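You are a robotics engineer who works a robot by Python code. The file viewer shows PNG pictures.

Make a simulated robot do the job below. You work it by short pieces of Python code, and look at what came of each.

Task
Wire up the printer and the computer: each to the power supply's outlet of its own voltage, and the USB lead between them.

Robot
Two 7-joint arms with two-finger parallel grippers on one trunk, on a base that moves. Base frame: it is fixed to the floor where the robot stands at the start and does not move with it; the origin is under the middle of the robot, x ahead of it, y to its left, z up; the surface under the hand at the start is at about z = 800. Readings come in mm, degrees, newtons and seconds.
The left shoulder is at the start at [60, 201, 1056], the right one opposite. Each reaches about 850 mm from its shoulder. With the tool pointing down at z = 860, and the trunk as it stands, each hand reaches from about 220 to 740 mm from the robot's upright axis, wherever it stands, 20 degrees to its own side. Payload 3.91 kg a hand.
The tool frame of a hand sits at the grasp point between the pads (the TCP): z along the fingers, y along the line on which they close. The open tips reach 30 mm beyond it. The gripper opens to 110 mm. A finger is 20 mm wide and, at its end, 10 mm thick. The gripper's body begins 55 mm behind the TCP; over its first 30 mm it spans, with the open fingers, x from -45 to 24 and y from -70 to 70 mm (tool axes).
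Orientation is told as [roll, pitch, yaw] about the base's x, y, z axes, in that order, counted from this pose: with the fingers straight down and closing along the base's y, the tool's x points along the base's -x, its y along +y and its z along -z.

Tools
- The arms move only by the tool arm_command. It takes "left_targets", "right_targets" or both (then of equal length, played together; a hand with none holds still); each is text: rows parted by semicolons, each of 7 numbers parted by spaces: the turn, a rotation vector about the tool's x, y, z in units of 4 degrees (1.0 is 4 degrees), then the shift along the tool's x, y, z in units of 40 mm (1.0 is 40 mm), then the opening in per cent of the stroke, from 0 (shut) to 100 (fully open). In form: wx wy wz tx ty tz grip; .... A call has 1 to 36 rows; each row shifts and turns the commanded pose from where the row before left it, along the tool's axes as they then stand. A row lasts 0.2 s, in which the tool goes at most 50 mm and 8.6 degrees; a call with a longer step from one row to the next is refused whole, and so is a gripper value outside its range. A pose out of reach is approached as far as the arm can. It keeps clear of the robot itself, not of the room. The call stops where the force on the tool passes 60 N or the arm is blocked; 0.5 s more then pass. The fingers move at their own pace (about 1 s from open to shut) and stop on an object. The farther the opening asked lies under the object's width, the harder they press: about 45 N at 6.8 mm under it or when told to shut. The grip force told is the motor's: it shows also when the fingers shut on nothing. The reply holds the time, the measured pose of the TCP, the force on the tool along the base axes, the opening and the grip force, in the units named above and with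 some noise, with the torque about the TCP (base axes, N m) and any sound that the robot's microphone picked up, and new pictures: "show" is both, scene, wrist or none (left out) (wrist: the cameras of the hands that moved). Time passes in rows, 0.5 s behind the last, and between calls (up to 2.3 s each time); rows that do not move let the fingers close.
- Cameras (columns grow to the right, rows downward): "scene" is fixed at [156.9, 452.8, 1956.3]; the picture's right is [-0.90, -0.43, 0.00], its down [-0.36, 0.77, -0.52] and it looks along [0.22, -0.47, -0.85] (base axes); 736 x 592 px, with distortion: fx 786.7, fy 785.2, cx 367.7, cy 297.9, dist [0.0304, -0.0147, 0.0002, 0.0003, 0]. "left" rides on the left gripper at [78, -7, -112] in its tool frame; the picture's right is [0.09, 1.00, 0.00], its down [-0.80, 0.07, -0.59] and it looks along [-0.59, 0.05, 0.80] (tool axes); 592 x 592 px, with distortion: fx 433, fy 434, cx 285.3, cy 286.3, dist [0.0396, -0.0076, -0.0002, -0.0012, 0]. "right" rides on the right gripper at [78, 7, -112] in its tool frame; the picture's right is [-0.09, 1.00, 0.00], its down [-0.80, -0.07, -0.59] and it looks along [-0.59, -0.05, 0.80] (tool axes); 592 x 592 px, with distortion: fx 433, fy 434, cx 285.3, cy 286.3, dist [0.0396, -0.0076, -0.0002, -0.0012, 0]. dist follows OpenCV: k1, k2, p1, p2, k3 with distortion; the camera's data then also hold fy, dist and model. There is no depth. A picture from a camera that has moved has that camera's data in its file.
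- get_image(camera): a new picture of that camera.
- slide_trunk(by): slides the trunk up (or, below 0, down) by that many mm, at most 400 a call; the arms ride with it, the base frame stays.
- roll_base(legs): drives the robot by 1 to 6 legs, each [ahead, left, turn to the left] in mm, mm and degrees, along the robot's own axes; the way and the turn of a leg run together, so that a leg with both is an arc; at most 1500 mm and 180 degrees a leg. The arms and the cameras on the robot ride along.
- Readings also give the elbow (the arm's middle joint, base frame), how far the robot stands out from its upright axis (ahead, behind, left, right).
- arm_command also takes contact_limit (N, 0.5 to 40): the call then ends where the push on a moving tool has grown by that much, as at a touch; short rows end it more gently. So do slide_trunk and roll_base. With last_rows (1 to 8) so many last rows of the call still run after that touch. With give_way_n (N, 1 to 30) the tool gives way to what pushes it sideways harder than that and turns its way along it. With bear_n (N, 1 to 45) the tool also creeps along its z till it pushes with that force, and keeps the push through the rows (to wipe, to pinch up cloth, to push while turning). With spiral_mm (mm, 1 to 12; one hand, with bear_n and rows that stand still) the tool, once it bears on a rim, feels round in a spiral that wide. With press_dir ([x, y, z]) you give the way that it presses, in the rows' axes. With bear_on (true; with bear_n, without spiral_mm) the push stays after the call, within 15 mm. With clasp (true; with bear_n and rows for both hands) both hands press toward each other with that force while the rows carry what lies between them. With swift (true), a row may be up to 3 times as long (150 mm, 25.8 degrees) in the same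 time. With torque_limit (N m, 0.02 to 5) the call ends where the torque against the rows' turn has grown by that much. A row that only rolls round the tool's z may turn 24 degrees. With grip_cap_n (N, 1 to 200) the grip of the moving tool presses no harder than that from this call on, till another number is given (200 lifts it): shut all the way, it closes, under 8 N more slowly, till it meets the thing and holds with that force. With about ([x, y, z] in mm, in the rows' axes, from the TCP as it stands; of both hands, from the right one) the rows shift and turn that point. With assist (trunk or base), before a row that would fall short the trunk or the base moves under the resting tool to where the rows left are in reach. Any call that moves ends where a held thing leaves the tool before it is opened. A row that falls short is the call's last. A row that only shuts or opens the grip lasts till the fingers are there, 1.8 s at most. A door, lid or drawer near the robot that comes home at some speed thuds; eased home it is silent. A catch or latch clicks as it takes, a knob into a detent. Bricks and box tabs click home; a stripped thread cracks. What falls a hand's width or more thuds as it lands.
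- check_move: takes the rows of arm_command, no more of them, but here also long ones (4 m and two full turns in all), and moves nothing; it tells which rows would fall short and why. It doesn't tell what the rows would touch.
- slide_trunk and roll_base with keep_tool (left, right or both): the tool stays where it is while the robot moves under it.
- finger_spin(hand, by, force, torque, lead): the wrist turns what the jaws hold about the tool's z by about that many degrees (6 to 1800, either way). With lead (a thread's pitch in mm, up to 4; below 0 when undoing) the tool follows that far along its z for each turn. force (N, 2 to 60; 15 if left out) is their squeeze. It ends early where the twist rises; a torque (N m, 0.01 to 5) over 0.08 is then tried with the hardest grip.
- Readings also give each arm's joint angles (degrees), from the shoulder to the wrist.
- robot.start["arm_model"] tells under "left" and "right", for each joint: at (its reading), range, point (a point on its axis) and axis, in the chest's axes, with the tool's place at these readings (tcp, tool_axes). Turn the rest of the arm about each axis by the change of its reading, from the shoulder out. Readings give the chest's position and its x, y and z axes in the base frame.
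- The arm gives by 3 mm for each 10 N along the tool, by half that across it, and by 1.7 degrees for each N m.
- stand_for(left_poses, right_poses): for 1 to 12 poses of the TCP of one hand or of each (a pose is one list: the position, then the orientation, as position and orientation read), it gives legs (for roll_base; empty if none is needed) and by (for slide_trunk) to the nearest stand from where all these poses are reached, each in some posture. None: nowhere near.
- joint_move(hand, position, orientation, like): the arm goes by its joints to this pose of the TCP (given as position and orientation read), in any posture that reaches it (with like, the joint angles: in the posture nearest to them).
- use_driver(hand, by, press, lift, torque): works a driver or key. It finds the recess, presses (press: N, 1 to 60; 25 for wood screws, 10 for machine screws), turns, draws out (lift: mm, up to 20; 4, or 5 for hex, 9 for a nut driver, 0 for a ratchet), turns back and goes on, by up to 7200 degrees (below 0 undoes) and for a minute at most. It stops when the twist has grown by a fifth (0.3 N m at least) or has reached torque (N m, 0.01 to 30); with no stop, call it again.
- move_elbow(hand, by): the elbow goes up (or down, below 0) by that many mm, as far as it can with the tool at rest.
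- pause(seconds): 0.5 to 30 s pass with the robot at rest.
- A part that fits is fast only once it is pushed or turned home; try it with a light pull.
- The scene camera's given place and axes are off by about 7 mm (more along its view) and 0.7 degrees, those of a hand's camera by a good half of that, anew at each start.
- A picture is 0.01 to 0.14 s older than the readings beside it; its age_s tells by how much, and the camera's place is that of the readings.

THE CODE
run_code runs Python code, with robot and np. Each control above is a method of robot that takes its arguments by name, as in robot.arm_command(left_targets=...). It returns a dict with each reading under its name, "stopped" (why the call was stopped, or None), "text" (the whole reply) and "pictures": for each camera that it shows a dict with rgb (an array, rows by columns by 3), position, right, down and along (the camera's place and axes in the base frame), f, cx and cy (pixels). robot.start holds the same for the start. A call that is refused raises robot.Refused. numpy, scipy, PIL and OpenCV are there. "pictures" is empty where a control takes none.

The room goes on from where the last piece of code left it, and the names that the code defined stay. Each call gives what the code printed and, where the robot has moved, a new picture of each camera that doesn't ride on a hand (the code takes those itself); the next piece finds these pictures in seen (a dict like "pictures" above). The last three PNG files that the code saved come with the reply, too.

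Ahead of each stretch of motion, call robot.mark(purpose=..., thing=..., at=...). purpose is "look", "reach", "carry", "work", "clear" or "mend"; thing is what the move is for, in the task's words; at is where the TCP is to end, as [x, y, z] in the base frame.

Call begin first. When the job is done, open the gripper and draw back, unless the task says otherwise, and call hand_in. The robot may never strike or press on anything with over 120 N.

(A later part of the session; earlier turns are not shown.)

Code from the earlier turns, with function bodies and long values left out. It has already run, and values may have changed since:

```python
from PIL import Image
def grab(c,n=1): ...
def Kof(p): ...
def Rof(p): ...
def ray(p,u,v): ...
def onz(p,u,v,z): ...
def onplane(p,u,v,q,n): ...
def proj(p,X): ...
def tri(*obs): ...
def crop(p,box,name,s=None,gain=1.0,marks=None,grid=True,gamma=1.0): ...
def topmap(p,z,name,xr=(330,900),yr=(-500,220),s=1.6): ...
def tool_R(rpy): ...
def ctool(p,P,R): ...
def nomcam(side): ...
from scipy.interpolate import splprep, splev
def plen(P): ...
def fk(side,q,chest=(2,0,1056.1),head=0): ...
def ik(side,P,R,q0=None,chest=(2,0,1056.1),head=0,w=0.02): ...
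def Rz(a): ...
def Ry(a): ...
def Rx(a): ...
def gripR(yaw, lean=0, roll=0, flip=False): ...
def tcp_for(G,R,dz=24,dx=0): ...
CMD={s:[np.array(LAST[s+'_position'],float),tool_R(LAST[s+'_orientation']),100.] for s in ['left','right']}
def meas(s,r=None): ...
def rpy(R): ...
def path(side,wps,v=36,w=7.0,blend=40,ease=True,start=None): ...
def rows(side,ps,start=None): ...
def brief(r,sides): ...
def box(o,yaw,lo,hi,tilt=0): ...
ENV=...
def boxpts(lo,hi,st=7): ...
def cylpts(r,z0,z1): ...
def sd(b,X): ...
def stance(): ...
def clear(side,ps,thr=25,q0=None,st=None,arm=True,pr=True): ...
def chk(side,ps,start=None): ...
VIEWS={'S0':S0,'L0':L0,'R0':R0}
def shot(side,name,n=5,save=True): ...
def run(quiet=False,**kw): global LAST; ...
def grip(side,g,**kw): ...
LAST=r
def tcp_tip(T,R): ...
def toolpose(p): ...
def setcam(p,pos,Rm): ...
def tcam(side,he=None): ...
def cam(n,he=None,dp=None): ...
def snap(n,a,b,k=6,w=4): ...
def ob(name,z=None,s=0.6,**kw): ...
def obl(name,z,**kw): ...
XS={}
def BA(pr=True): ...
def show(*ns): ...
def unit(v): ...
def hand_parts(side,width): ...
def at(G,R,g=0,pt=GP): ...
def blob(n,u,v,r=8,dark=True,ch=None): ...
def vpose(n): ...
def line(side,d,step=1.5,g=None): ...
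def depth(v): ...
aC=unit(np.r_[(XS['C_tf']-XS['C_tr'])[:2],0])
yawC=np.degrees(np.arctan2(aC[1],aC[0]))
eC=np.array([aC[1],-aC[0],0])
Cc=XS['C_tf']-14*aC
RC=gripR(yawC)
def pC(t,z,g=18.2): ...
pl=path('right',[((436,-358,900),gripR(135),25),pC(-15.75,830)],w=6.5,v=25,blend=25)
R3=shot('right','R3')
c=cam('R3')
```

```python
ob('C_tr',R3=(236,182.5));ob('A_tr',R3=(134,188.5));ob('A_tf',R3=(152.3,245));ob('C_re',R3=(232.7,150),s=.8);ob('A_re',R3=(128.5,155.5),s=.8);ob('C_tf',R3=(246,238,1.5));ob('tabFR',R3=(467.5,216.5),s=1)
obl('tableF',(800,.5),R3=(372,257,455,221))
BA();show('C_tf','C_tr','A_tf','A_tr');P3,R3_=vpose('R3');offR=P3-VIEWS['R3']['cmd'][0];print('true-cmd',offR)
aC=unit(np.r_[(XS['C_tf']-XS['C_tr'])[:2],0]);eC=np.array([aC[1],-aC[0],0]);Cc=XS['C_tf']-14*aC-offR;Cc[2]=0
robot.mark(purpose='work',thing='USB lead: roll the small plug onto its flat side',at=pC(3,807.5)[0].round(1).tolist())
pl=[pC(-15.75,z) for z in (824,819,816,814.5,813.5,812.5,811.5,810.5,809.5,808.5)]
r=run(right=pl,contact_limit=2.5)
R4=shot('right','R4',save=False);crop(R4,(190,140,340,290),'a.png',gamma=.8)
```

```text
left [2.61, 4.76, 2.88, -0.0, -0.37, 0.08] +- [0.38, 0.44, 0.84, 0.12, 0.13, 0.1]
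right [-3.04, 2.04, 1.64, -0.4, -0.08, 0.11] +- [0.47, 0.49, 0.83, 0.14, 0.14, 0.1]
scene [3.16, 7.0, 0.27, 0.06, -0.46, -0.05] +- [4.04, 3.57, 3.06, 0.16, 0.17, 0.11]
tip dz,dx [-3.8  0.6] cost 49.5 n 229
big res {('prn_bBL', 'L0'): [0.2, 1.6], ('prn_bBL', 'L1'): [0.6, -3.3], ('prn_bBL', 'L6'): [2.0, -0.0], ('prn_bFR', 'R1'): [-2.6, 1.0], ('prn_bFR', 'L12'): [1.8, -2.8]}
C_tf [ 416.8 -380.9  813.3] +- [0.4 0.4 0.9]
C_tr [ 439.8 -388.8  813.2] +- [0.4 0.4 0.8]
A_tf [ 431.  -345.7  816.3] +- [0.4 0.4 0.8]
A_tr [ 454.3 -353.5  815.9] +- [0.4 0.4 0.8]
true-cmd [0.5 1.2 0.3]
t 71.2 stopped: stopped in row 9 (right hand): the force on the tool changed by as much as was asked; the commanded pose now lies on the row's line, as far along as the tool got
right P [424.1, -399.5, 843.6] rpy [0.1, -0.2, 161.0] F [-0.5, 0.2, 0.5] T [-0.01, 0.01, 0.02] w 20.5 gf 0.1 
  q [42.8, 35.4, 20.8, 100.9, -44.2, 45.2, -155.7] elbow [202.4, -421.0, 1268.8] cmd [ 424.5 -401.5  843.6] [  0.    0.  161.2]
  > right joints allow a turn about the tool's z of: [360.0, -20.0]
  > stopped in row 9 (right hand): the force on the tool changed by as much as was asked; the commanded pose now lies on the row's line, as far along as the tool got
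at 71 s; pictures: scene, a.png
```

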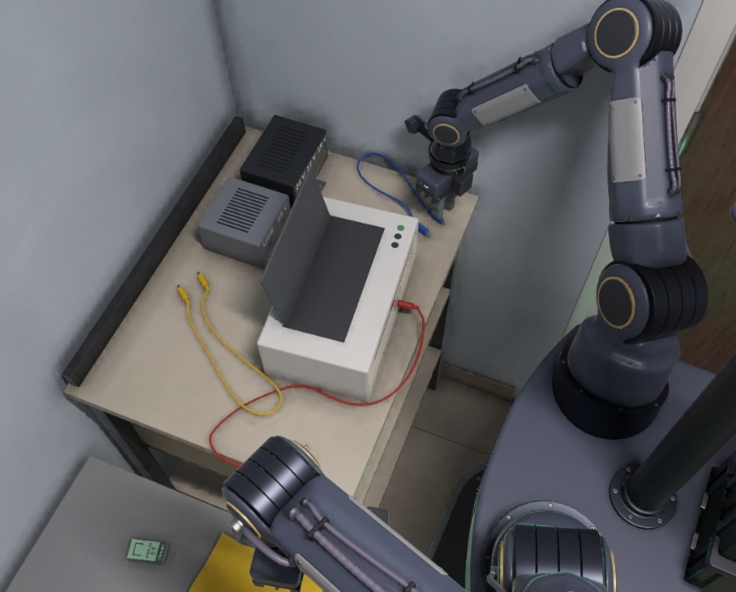

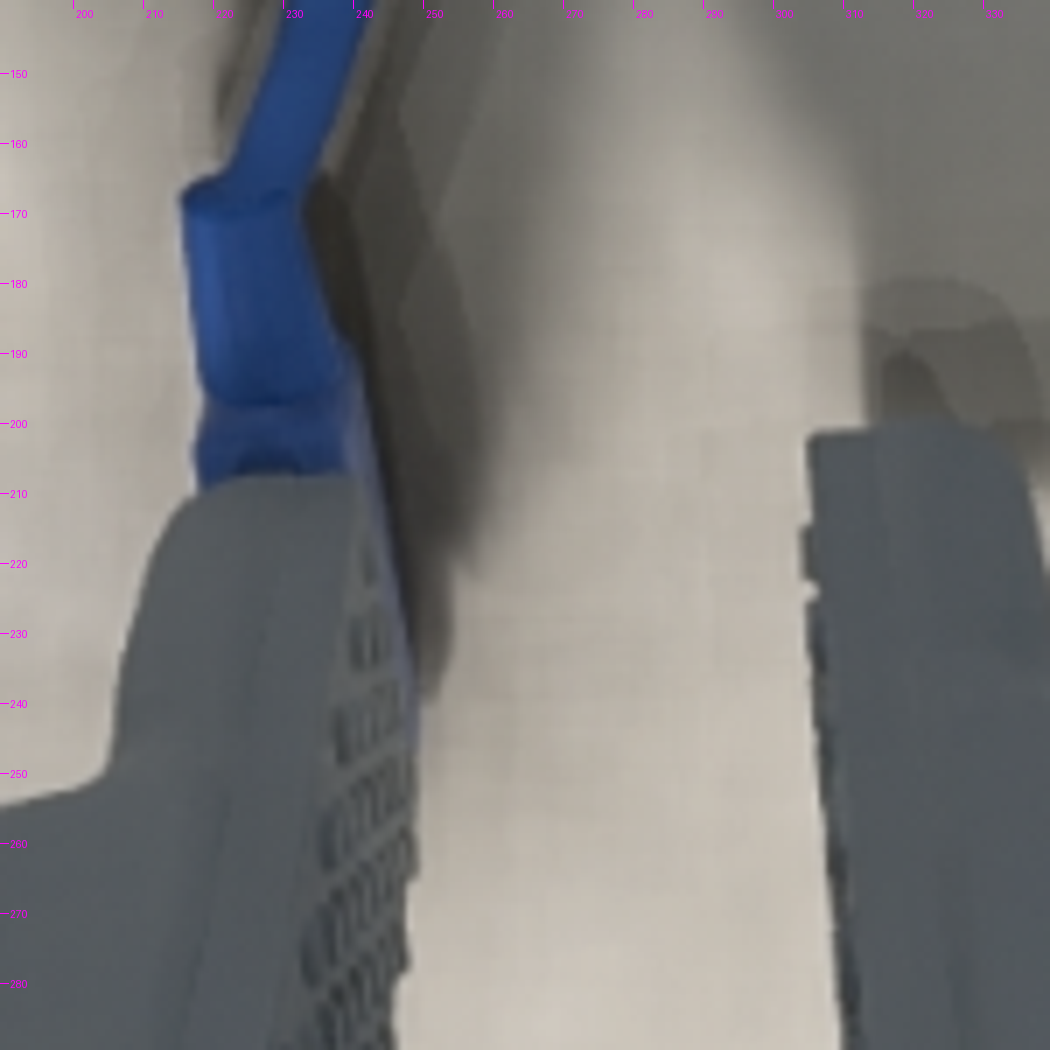

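```python
def rollpath(side,e,H,T,press=1.6,n=12,frac=1.0,r_=1.0):
    P,R,g=CMD[side];rho=np.hypot(T-2*r_,H-2*r_);a0=np.arctan2(H-2*r_,-(T-2*r_));o=[(P-[0,0,press],R,g)]
    for da in np.linspace(0,frac*np.pi/2,n+1)[1:]:
        a=a0-da;o.append((P+e*(rho*(np.cos(a)-np.cos(a0))+2*r_*da)+[0,0,rho*(np.sin(a)-np.sin(a0))-press],R,g))
    return o
Proll=CMD['right'][0].copy()
r=run(right=rollpath('right',eC,13,7.5))
R5=shot('right','R5');
```

```text
t 74.3 stopped: None
right P [430.6, -380.4, 835.1] rpy [0.1, -0.2, 161.0] F [0.5, 0.0, 0.9] T [0.0, 0.02, -0.02] w 20.5 gf 0.1 
  q [39.9, 36.9, 19.9, 101.6, -45.7, 44.2, -151.7] elbow [213.1, -417.5, 1263.8] cmd [ 430.8 -382.9  836.5] [  0.    0.  161.2]
  > right joints allow a turn about the tool's z of: [360.0, -30.0]
at 74 s; pictures: scene, R5.png
```

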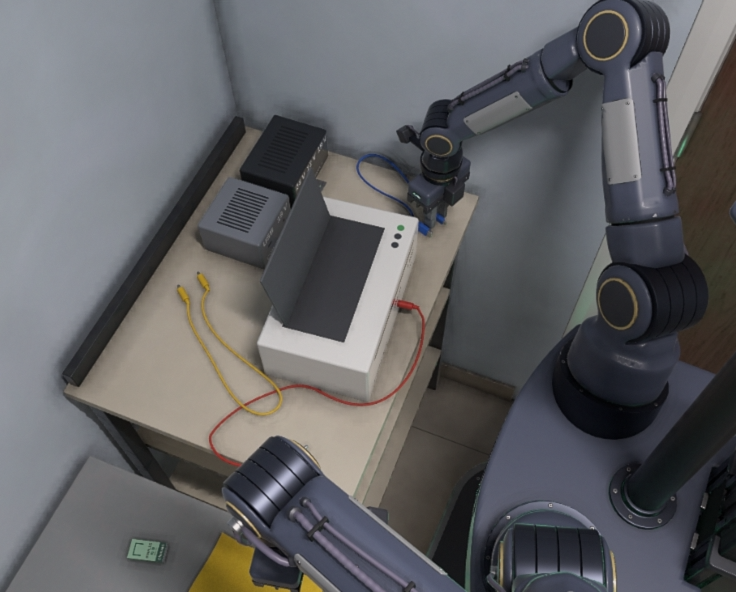

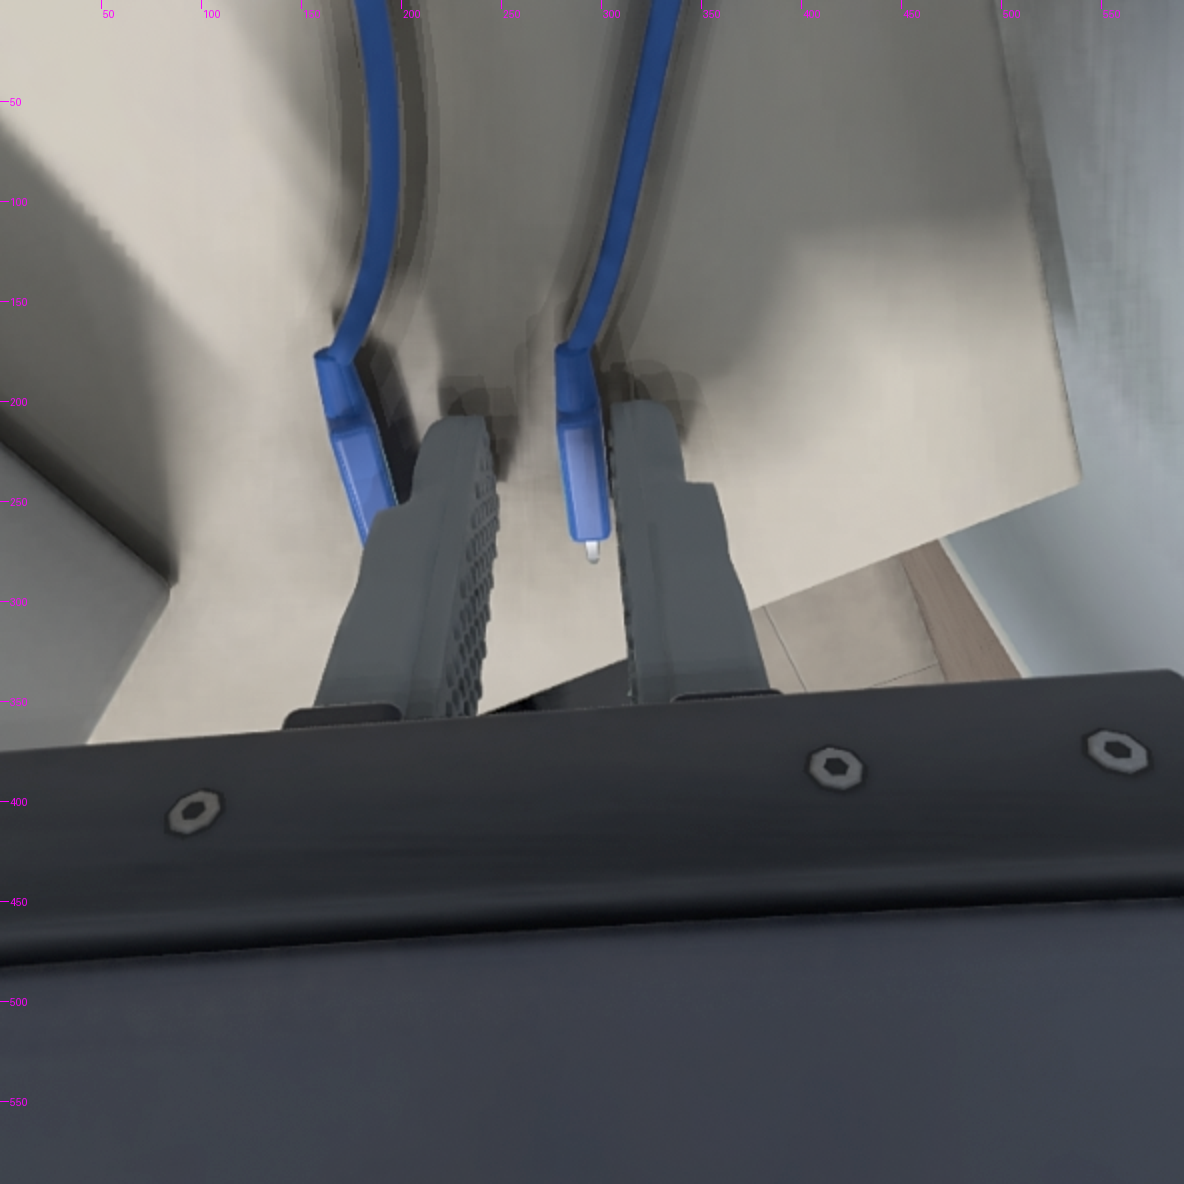

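```python
for n,uv in dict(tf=(295.5,270),tr=(289.5,212)).items():
    X=onz(cam('R5'),*uv,813.2);print(n,X,'t',(X-XS['C_'+n])@eC,'s',(X-XS['C_'+n])@aC)
X=onz(cam('R5'),173.5,213,816);print('A_tr',X,(X-XS['A_tr'])@eC)
print(vpose('R5')[0],vpose('R4')[0],VIEWS['R4']['meas'][0])
topmap(cam('R3'),805,'a.png',xr=(400,520),yr=(-430,-320),s=7);topmap(cam('R5'),805,'b.png',xr=(400,520),yr=(-430,-320),s=7)
Image.fromarray(np.hstack([np.array(Image.open(f)) for f in ['a.png','b.png']])).save('a.png')
crop(R5,(230,150,350,300),'b.png',gamma=.8)
```

```text
tf [ 414.  -381.7  813.2] t -1.6105390292994166 s 2.3497629641924624
tr [ 436.6 -389.3  813.2] t -1.51479806047687 s 2.834797073536082
A_tr [ 453.4 -354.9  816. ] -1.5885557143412306
[ 430.9 -381.6  835.5] [ 423.7 -400.5  843.2] [ 424.1 -399.5  843.6]
at 74 s; pictures: a.png, b.png
```

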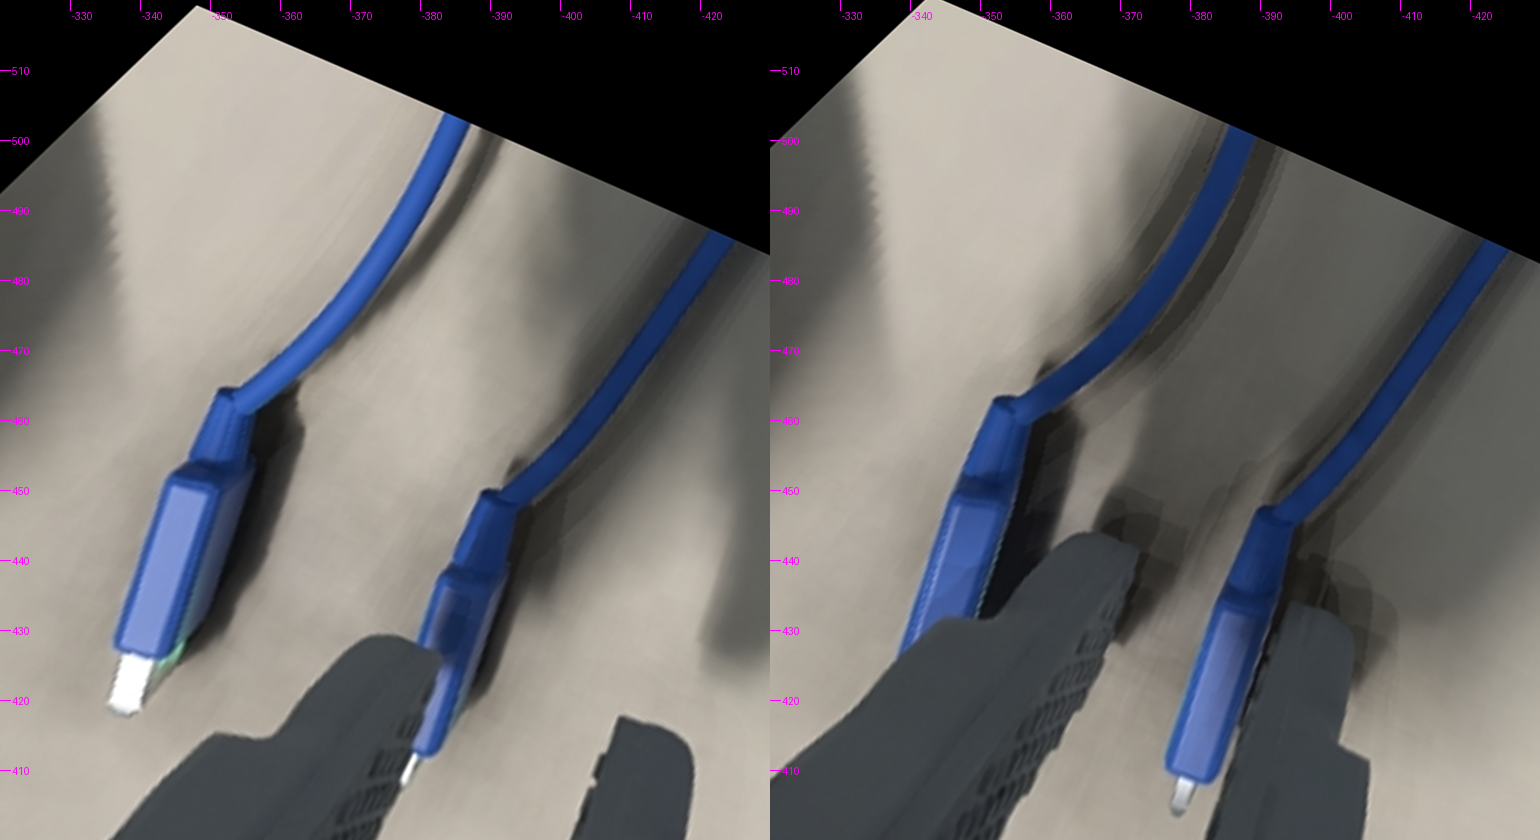

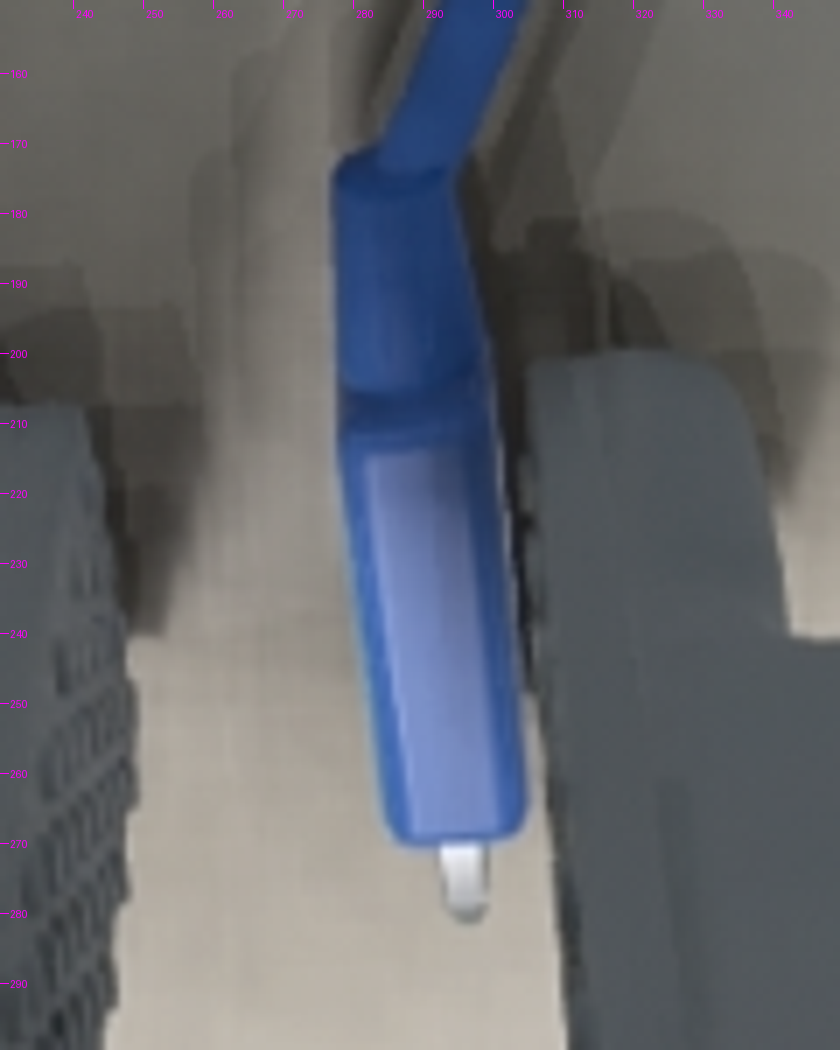

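```python
print('loop',tri((cam('R1'),207.5,295),(cam('S10'),381,155)),tri((cam('R1'),238,326),(cam('S10'),361,157)))
# scan the blue strand in R1 against the S10 curve
Sc=np.array([(428,211),(418,197),(403,175),(392,161),(385,156),(375,153),(367,154.5),(360,159),(357.3,166),(360,175),(366,182),(386,194)],float)
t_,_=splprep(Sc.T,s=0);Sd=np.array(splev(np.linspace(0,1,200),t_)).T
for uv in [(214,215),(208,255),(207.5,285),(213,310),(225,322)]:
    b=min((tri((cam('R1'),*uv),(cam('S10'),*s)) for s in Sd[:130]),key=lambda x:x[1][0]+abs(x[0][2]-815)*.02);print(uv,b)
ENV['rwall']=box((391.8,-494,0),3.5,(-250,-100,0),(700,0,2500))
Cc=(XS['C_tf']+1.5*aC)-14*aC-offR;Cc[2]=0
def pR(t,z,phi,gap,C=None,e=None,yaw=None,fin=+1,flip=False):
    # pose that puts the inner tip edge of the far finger (fin=+1), or the tips' middle (0), at lateral t and height z; hand's top leans away from e by phi
    C=Cc if C is None else C;e=eC if e is None else e;yaw=yawC if yaw is None else yaw
    right=np.array([np.sin(np.radians(yaw)),-np.cos(np.radians(yaw)),0]);R=gripR(yaw,0,-phi*np.sign(right@e),flip)
    yy=R[:,1]*np.sign(R[:,1]@e);return (C+t*e+[0,0,z]-29.4*R[:,2]-fin*gap/2*yy,R,gap/1.1)
for phi in (8,10,12):
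    pl=path('right',[pR(13.5,817,0,20),pR(-7.5,817,phi,11),pR(-7.5,813,phi,11)],v=8,w=3,blend=5);res,q=clear('right',pl,thr=40);print(fk('right',q,*stance())[2][[3,5]])
```

```text
loop (array([ 583.5, -483.4,  796.4]), [5.7, 5.7]) (array([ 621. , -466.7,  798.8]), [0.5, 0.5])
(214, 215) (array([ 500.8, -433. ,  805.9]), [0.3, 0.3])
(208, 255) (array([ 529.3, -451.5,  813.9]), [0.1, 0.1])
(207.5, 285) (array([ 551.3, -461.7,  822.5]), [0.2, 0.2])
(213, 310) (array([ 577.9, -469.7,  822.3]), [0.1, 0.1])
(225, 322) (array([ 594.2, -465.6,  822.8]), [0.0, 0.0])
6 rows; clear: {('fing', 'table'): (9.5, 5), ('body', 'printer'): (27.8, 0), ('elbow', 'rwall'): (2.9, 5), ('body', 'rwall'): (16.7, 5), ('cam', 'rwall'): (9.6, 5), ('wj', 'rwall'): (7.6, 5), ('fore', 'rwall'): (21.3, 5), ('wrist', 'rwall'): (26.9, 5)} 
  q_end [  51.   36.   26.   99.  -37.   44. -166.] ikerr 0.0
[[ 186.3 -441.5 1257.9]
 [ 413.5 -429.3 1044.4]]
6 rows; clear: {('fing', 'table'): (8.8, 5), ('body', 'printer'): (27.9, 0), ('elbow', 'rwall'): (-2.0, 5), ('body', 'rwall'): (12.5, 5), ('cam', 'rwall'): (4.7, 5), ('wj', 'rwall'): (0.4, 5), ('fore', 'rwall'): (13.8, 5), ('wrist', 'rwall'): (20.1, 5)} 
  q_end [  53.   37.   28.   99.  -35.   44. -168.] ikerr 0.0
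[[ 181.7 -446.7 1254.5]
 [ 410.9 -436.9 1042.9]]
7 rows; clear: {('fing', 'table'): (8.0, 6), ('body', 'printer'): (27.8, 0), ('elbow', 'rwall'): (-8.3, 6), ('body', 'rwall'): (8.4, 6), ('cam', 'rwall'): (-0.1, 6), ('wj', 'rwall'): (-6.8, 6), ('fore', 'rwall'): (6.4, 6), ('wrist', 'rwall'): (13.4, 6)} 
  q_end [  55.   38.   30.   98.  -34.   45. -170.] ikerr 0.0
[[ 176.1 -453.4 1249.5]
 [ 408.3 -444.5 1041.1]]
at 74 s; pictures: none, as the robot has not moved
```

```python
ENV['rwall']=box((391.8,-489,0),3.5,(-250,-100,0),(700,0,2500))
CMD['right'][0]=CMD['right'][0]+[0,0,-1.0]
robot.mark(purpose='mend',thing='USB lead: roll the small plug onto its flat side',at=pR(12,807.5,0,11)[0].round(1).tolist())
P,R,g=CMD['right']
pl=path('right',[(P+[0,0,10.5],R,g),pR(-8.5,817,0,11),pR(-8.5,813.2,0,11)],v=6,blend=3)
full=None
CMD0=CMD['right'];CMD['right']=list(pl[-1]);full=rollpath('right',eC,13.2,7.5,press=1.3,r_=0.5);CMD['right']=CMD0
r=run(right=pl+full[:8])
R6=shot('right','R6',save=False);crop(R6,(190,140,340,300),'a.png',gamma=.8)
```

```text
t 77.4 stopped: None
right P [427.9, -385.4, 843.4] rpy [-0.2, 0.0, 161.0] F [-0.4, 0.2, 2.7] T [0.01, -0.01, 0.01] w 11.2 gf 0.0 
  q [40.9, 35.5, 20.5, 101.9, -44.7, 44.6, -153.2] elbow [209.8, -417.3, 1272.3] cmd [ 427.8 -386.9  841.7] [  0.    0.  161.2]
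  > right joints allow a turn about the tool's z of: [360.0, -30.0]
at 78 s; pictures: scene, a.png
```

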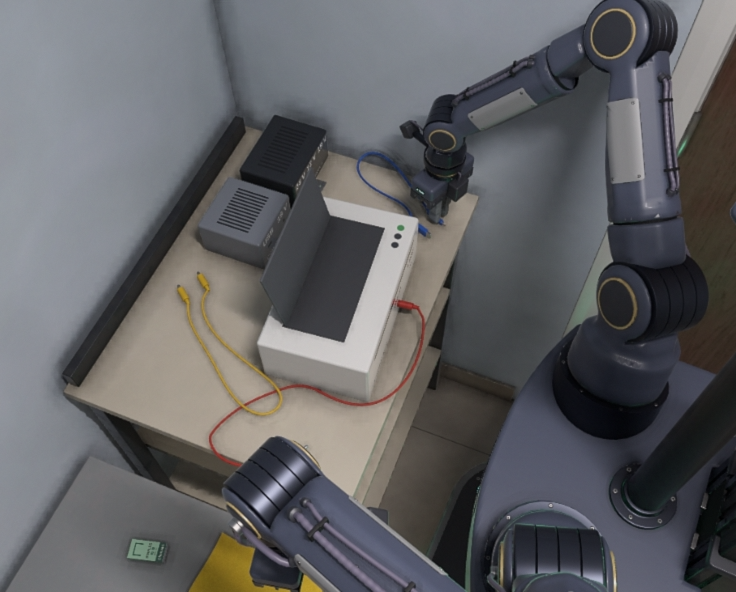

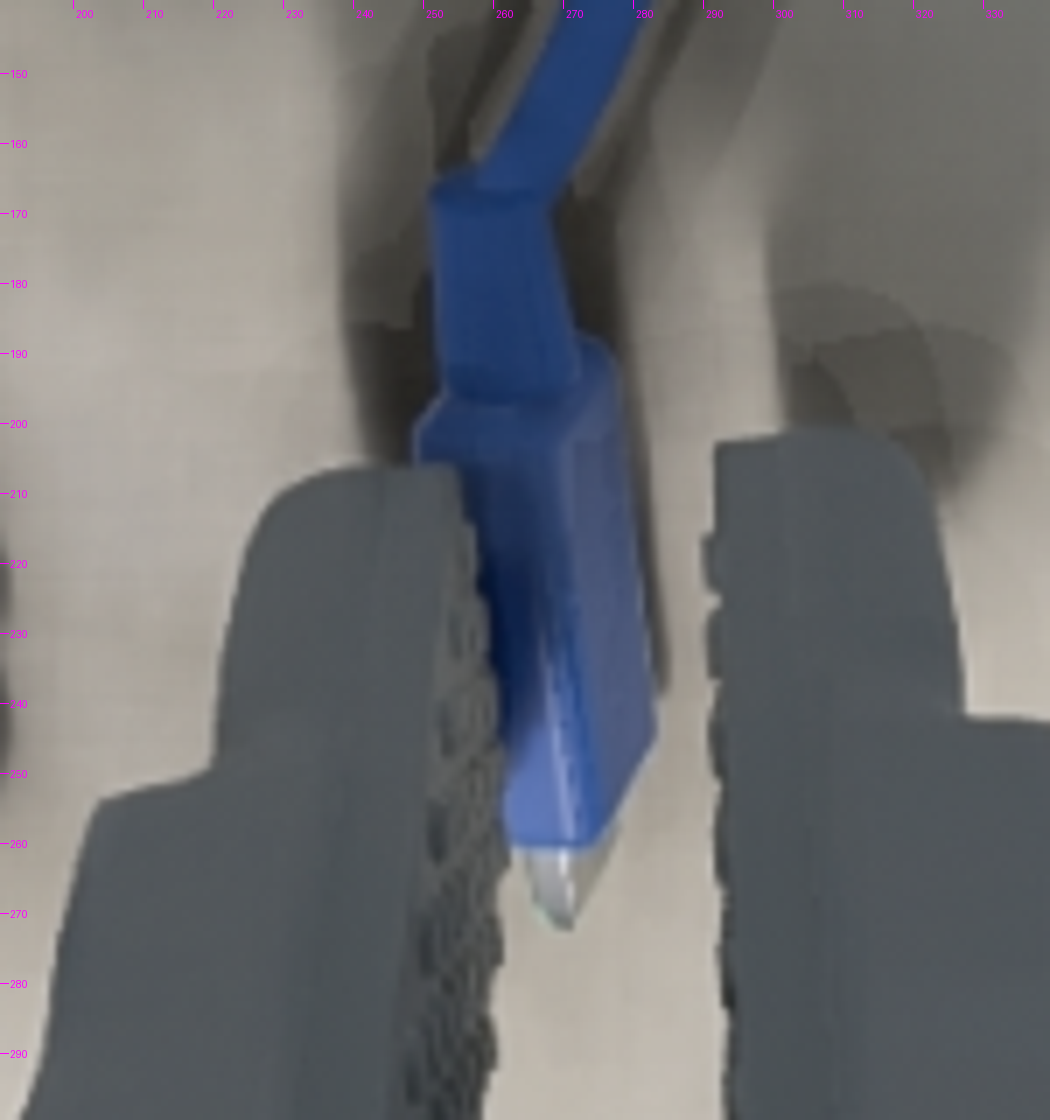

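```python
P,R,g=CMD['right'];Parc=P.copy()
def arc(a0,a1,n,rho=13.3): return [(Parc+eC*rho*np.sin(a)+[0,0,rho*(np.cos(a)-1)],R,g) for a in np.radians(np.linspace(a0,a1,n+1)[1:])]
r=run(right=arc(0,30,5))
R7=shot('right','R7',save=False);crop(R7,(190,140,340,300),'a.png',gamma=.8)
```

```text
t 78.9 stopped: None
right P [430.7, -378.9, 839.8] rpy [-0.2, 0.0, 161.0] F [0.1, -0.3, -0.1] T [-0.03, -0.01, -0.01] w 11.3 gf 0.1 
  q [39.9, 36.1, 20.2, 102.1, -45.2, 44.3, -151.8] elbow [212.1, -416.2, 1268.4] cmd [ 430.  -380.6  839.9] [  0.    0.  161.2]
  > right joints allow a turn about the tool's z of: [360.0, -30.0]
at 79 s; pictures: scene, a.png
```

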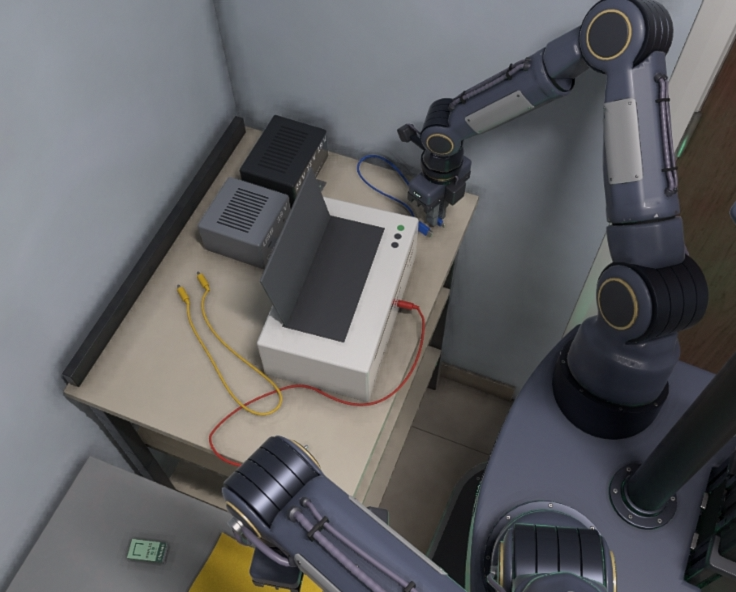

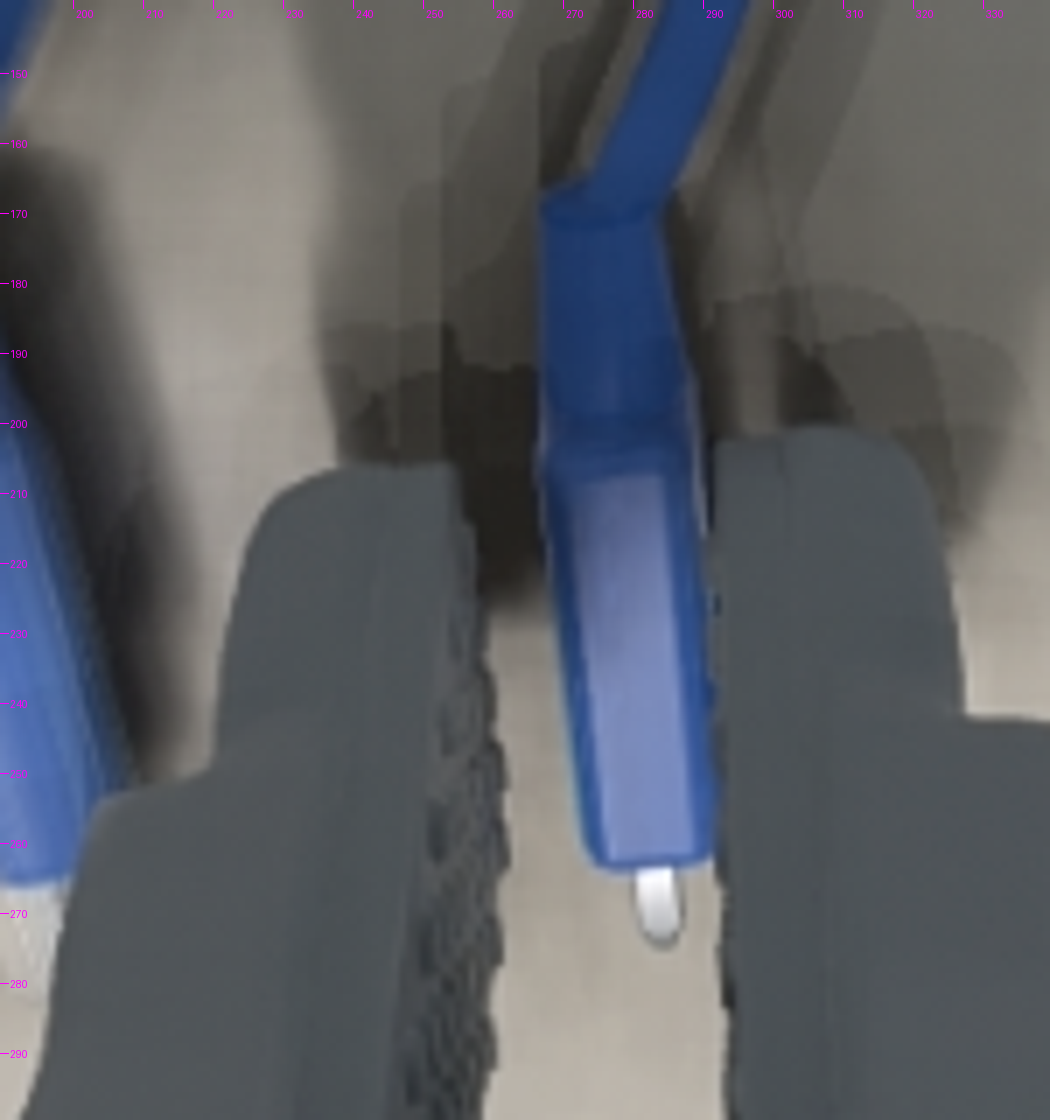

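```python
P7,R7_=vpose('R7');tf=onz(cam('R7'),282.5,263.5,813.2);tr=onz(cam('R7'),277.5,205,813.2)
print('front',R7_.T@(tf-P7),'rear',R7_.T@(tr-P7),tf,tr)
l=R7_.T@(tf-P7);P,R,g=CMD['right']
Pg=P+R@np.array([l[0]-4.5,l[1],0]);Pg[2]=829.4+2.0
robot.mark(purpose='mend',thing='USB lead: grip the small plug by its front end, to pass it to the left hand',at=Pg.round(1).tolist())
Pm=P+R@np.array([-3,l[1],0]);
pl=path('right',[(Pm,R,g),(Pg,R,g)],v=6,blend=3)
clear('right',pl)
r=run(right=pl,contact_limit=5)
R8=shot('right','R8',save=False);crop(R8,(190,100,340,260),'a.png',gamma=.8)
```

```text
front [-15.4   0.8  26.7] rear [ 8.8  1.4 26.7] [ 415.1 -375.2  813.2] [ 437.8 -383.7  813.2]
5 rows; clear: {('fing', 'table'): (1.4, 4), ('elbow', 'rwall'): (21.9, 0)} 
  q_end [  40.   35.   19.  106.  -47.   41. -150.] ikerr 0.0
t 80.5 stopped: None
right P [410.1, -372.9, 832.4] rpy [-0.2, 0.1, 161.0] F [-0.5, 0.1, 0.3] T [-0.03, 0.01, -0.02] w 11.3 gf 0.1 
  q [40.2, 35.0, 19.0, 106.5, -46.9, 40.9, -149.8] elbow [209.9, -415.0, 1271.9] cmd [ 410.9 -375.   831.4] [  0.    0.  161.2]
  > right joints allow a turn about the tool's z of: [360.0, -30.0]
at 81 s; pictures: scene, a.png
```

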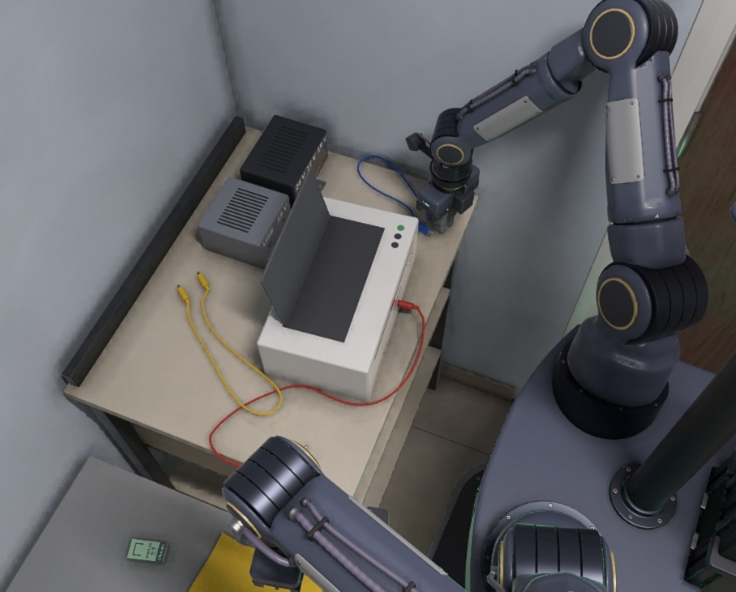

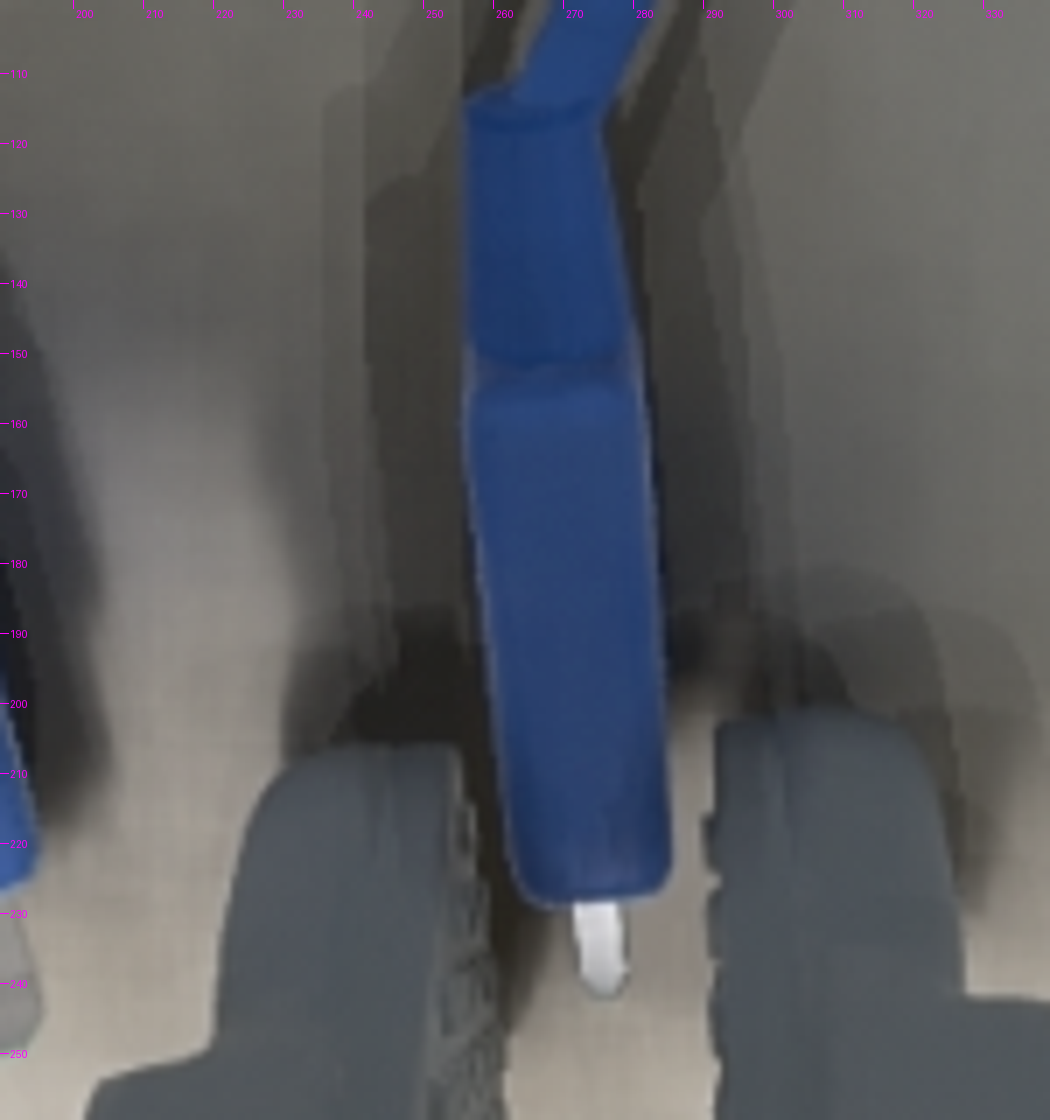

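```python
r=grip('right',0)
R9=shot('right','R9',save=False);crop(R9,(190,100,340,260),'a.png',gamma=.8)
P8,R8_=vpose('R8')
print([R8_.T@(onz(cam('R8'),*uv,813.2)-P8) for uv in [(274.5,228.3),(269,154)]])
FR_=np.array([5.0,0,24.6])      # centre of the body's front face in the right tool's axes
yH=8.8;H=np.array([385,-215,945.]);RH=gripR(yH,0,45)
def atR(F,R,g=0): return (np.array(F,float)-R@FR_,R,g)
pr_=path('right',[atR((412,-372,850),gripR(158)),atR((405,-345,915),gripR(95,0,0)),atR((392,-270,945),gripR(35,0,22)),atR(H,RH)],v=25,w=7)
res,q=clear('right',pr_);chk('right',pr_);print(fk('right',q,*stance())[2][[3,5]])
aH=Rz(yH)@np.array([1.,0,0]);RL=gripR(yH,-10,-45)
GL=np.array([0,0,24.]);PL=H-18.5*aH-RL@GL
pl=path('left',[((330,60,1070),gripR(10,-5,-20),30),(PL-60*RL[:,2],RL,26)],v=30)
res,q=clear('left',pl);chk('left',pl);print(fk('left',q,*stance())[2][[3,5]])
from scipy.spatial import cKDTree
def handgap(l,r):
    A=np.vstack(list(hand_parts('left',l[2]*1.1).values()))@l[1].T+l[0];B=np.vstack(list(hand_parts('right',r[2]*1.1).values()))@r[1].T+r[0]
    return cKDTree(A).query(B)[0].min()
print(handgap((PL,RL,20),(*pr_[-1][:2],7)),handgap(pl[-1],pr_[-1]))
```

```text
t 81.1 stopped: None
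right P [409.6, -372.5, 832.7] rpy [-0.2, 0.0, 161.0] F [0.0, -0.7, -0.7] T [0.03, 0.0, -0.03] w 6.8 gf 45.3 
  q [40.2, 34.9, 19.0, 106.6, -46.9, 40.9, -149.7] elbow [209.9, -415.0, 1271.9] cmd [ 410.9 -375.   831.4] [  0.    0.  161.2]
  > right joints allow a turn about the tool's z of: [360.0, -30.0]
[array([ 4.3, -0. , 18.7]), array([29.5,  1.1, 18.7])]
27 rows; clear: {('fing', 'table'): (8.8, 0), ('elbow', 'rwall'): (24.9, 0), ('body', 'printer'): (24.6, 1), ('fing', 'printer'): (23.9, 15)} 
  q_end [ 30.  25.  10. 105.  18.  67. -37.] ikerr 0.0
check: every row is in reach
[[ 184.5 -374.9 1317.9]
 [ 414.8 -374.7 1107.3]]
18 rows; clear: {} 
  q_end [-42.  34.   6. 118.  50.   0.   7.] ikerr 0.0
check: every row is in reach
[[ 197.8  179.5 1363.2]
 [ 286.4  -26.6 1146.3]]
2.157805966276398 39.779588819646385
at 81 s; pictures: scene, a.png
```

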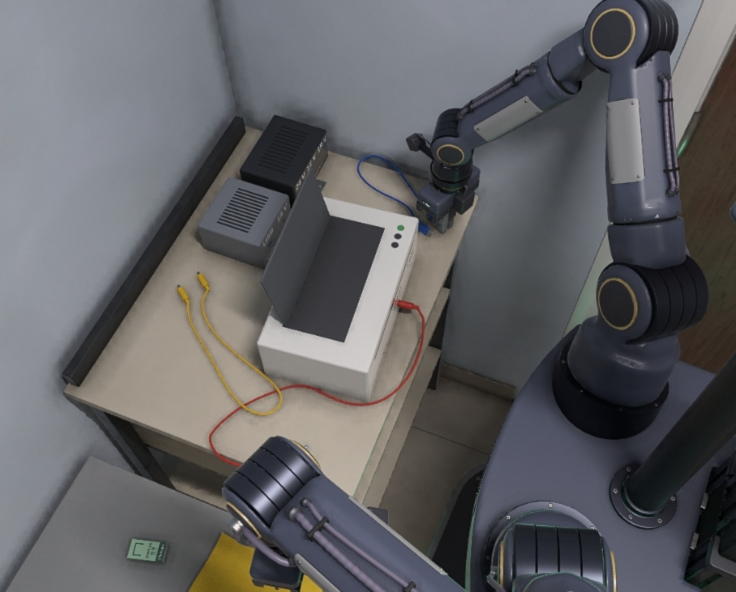

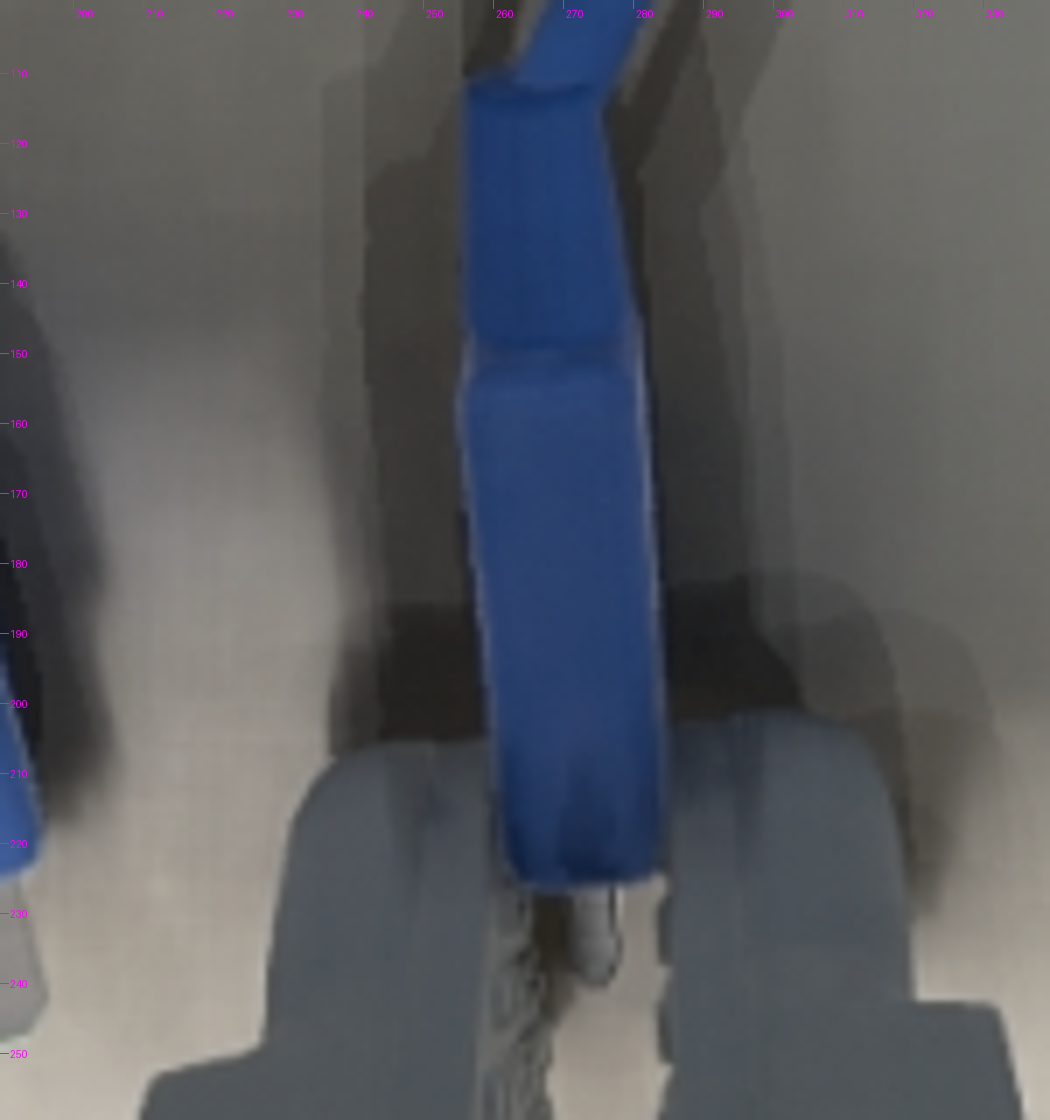

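```python
FR_=np.array([5.0,0,25.0])
for yH,rr,ln,H in [(8.8,60,-5,(385,-205,945)),(-10,55,-5,(385,-215,945)),(-20,50,-5,(385,-215,945)),(0,60,0,(395,-205,950))]:
    H=np.array(H,float);RH=gripR(yH,0,rr);aH=Rz(yH)@np.array([1.,0,0]);RL=gripR(yH,ln,rr-90);PL=H-18.5*aH-RL@GL
    print('--',yH,rr,ln,H)
    pr_=path('right',[atR((412,-372,850),gripR(158)),atR((405,-345,915),gripR(95,0,0)),atR((392,-270,945),gripR(30,0,rr/2)),atR(H,RH)],v=25,w=7)
    res,q=clear('right',pr_);print(fk('right',q,*stance())[2][[3,5]].ravel())
    pl=path('left',[((330,60,1070),gripR(5,-3,-12),30),(PL-60*RL[:,2],RL,26),(PL,RL,26)],v=30)
    res,q=clear('left',pl);print(fk('left',q,*stance())[2][[3,5]].ravel())
```

```text
-- 8.8 60 -5 [ 385. -205.  945.]
28 rows; clear: {('fing', 'table'): (9.3, 0), ('body', 'printer'): (24.6, 1), ('fing', 'printer'): (24.4, 15)} 
  q_end [ 36.  33.  12. 101.  26.  74. -45.] ikerr 0.0
[ 206.2 -400.3 1286.9  420.4 -401.1 1059.9]
20 rows; clear: {} 
  q_end [-66.  47. -23. 101.  38.  25.  27.] ikerr 0.0
[ 161.4   65.7 1348.2  329.6  -98.2 1142.6]
-- -10 55 -5 [ 385. -215.  945.]
30 rows; clear: {('fing', 'table'): (8.9, 0), ('elbow', 'rwall'): (24.9, 0), ('body', 'printer'): (24.6, 1), ('fing', 'printer'): (24.3, 15)} 
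  q_end [ 39.  23.  10. 113.  35.  60. -44.] ikerr 0.0
[ 161.3 -387.5 1319.4  357.2 -401.5 1076.9]
20 rows; clear: {} 
  q_end [-55.  48. -16.  98.  47.  33.  -3.] ikerr 0.0
[ 204.5   85.9 1338.5  369.9  -79.5 1131.9]
-- -20 50 -5 [ 385. -215.  945.]
31 rows; clear: {('fing', 'table'): (8.9, 0), ('elbow', 'rwall'): (24.9, 0), ('body', 'printer'): (24.6, 1), ('fing', 'printer'): (24.1, 15)} 
  q_end [ 38.  17.   9. 120.  39.  50. -40.] ikerr 0.0
[ 137.3 -370.3 1338.4  329.4 -382.3 1092.8]
19 rows; clear: {} 
  q_end [-49.  50. -14.  96.  51.  41. -18.] ikerr 0.0
[ 229.2   94.6 1328.   399.   -64.1 1119.8]
-- 0 60 0 [ 395. -205.  950.]
29 rows; clear: {('fing', 'table'): (8.9, 0), ('elbow', 'rwall'): (24.9, 0), ('body', 'printer'): (24.6, 1), ('fing', 'printer'): (24.4, 15)} 
  q_end [ 38.  30.  12. 105.  32.  69. -44.] ikerr 0.0
[ 191.3 -398.9 1296.9  400.  -404.2 1064.9]
20 rows; clear: {} 
  q_end [-59.  49. -22.  95.  41.  38.  13.] ikerr 0.0
[ 188.8   69.9 1339.2  376.5  -90.5 1148.3]
at 81 s; pictures: none, as the robot has not moved
```

```python
yH,rr,ln=0,57,-5;H=np.array([390,-205,947.]);RH=gripR(yH,0,rr);aH=Rz(yH)@np.array([1.,0,0]);RL=gripR(yH,ln,rr-90);PL=H-18.5*aH-RL@GL
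pr_=path('right',[atR((412,-372,850),gripR(158)),atR((405,-345,915),gripR(95,0,0)),atR((394,-270,945),gripR(32,0,rr/2)),atR(H,RH)],v=25,w=6.5)
pl=path('left',[((330,60,1070),gripR(5,-3,-12),30),(PL-50*RL[:,2],RL,26)],v=20)
print(len(pr_),len(pl));clear('right',pr_);clear('left',pl)
n=max(len(pl),len(pr_));print(min(handgap(pl[min(i,len(pl)-1)],pr_[min(i,len(pr_)-1)]) for i in range(n//2,n)))
robot.mark(purpose='carry',thing='USB lead: small plug, passed from the right hand to the left',at=pr_[-1][0].round(1).tolist())
r=run(left=pl,right=pr_)
R10=shot('right','R10');L18=shot('left','L18');S18=shot('scene','S18')
```

```text
31 26
31 rows; clear: {('fing', 'table'): (8.9, 0), ('elbow', 'rwall'): (24.9, 0), ('body', 'printer'): (24.6, 1), ('fing', 'printer'): (23.6, 16)} 
  q_end [ 37.  28.  11. 107.  30.  67. -43.] ikerr 0.0
26 rows; clear: {} 
  q_end [-62.  39. -23. 103.  40.  33.  13.] ikerr 0.0
28.43628705756149
t 88.3 stopped: None
left P [366.8, -163.9, 1007.7] rpy [-32.9, -4.2, 2.8] F [0.9, 1.2, 0.6] T [0.02, 0.01, 0.0] w 29.0 gf 0.0 
  q [-62.3, 39.3, -23.9, 103.3, 39.3, 33.0, 13.5] elbow [158.3, 114.3, 1365.6] cmd [ 365.1 -164.9 1008.8] [-33.1  -4.2   2.7]
right P [395.0, -225.2, 961.5] rpy [57.0, -0.3, -0.1] F [-0.3, 0.5, 1.0] T [-0.02, -0.02, 0.0] w 6.8 gf 44.5 
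  q [36.2, 27.2, 10.4, 107.4, 30.8, 66.7, -44.1] elbow [185.3, -390.9, 1306.2] cmd [ 395.  -226.   960.6] [57.  0.  0.]
  > left joints allow a turn about the tool's z of: [270.0, -180.0]
  > right joints allow a turn about the tool's z of: [230.0, -220.0]
at 88 s; pictures: scene, R10.png, L18.png, S18.png
```

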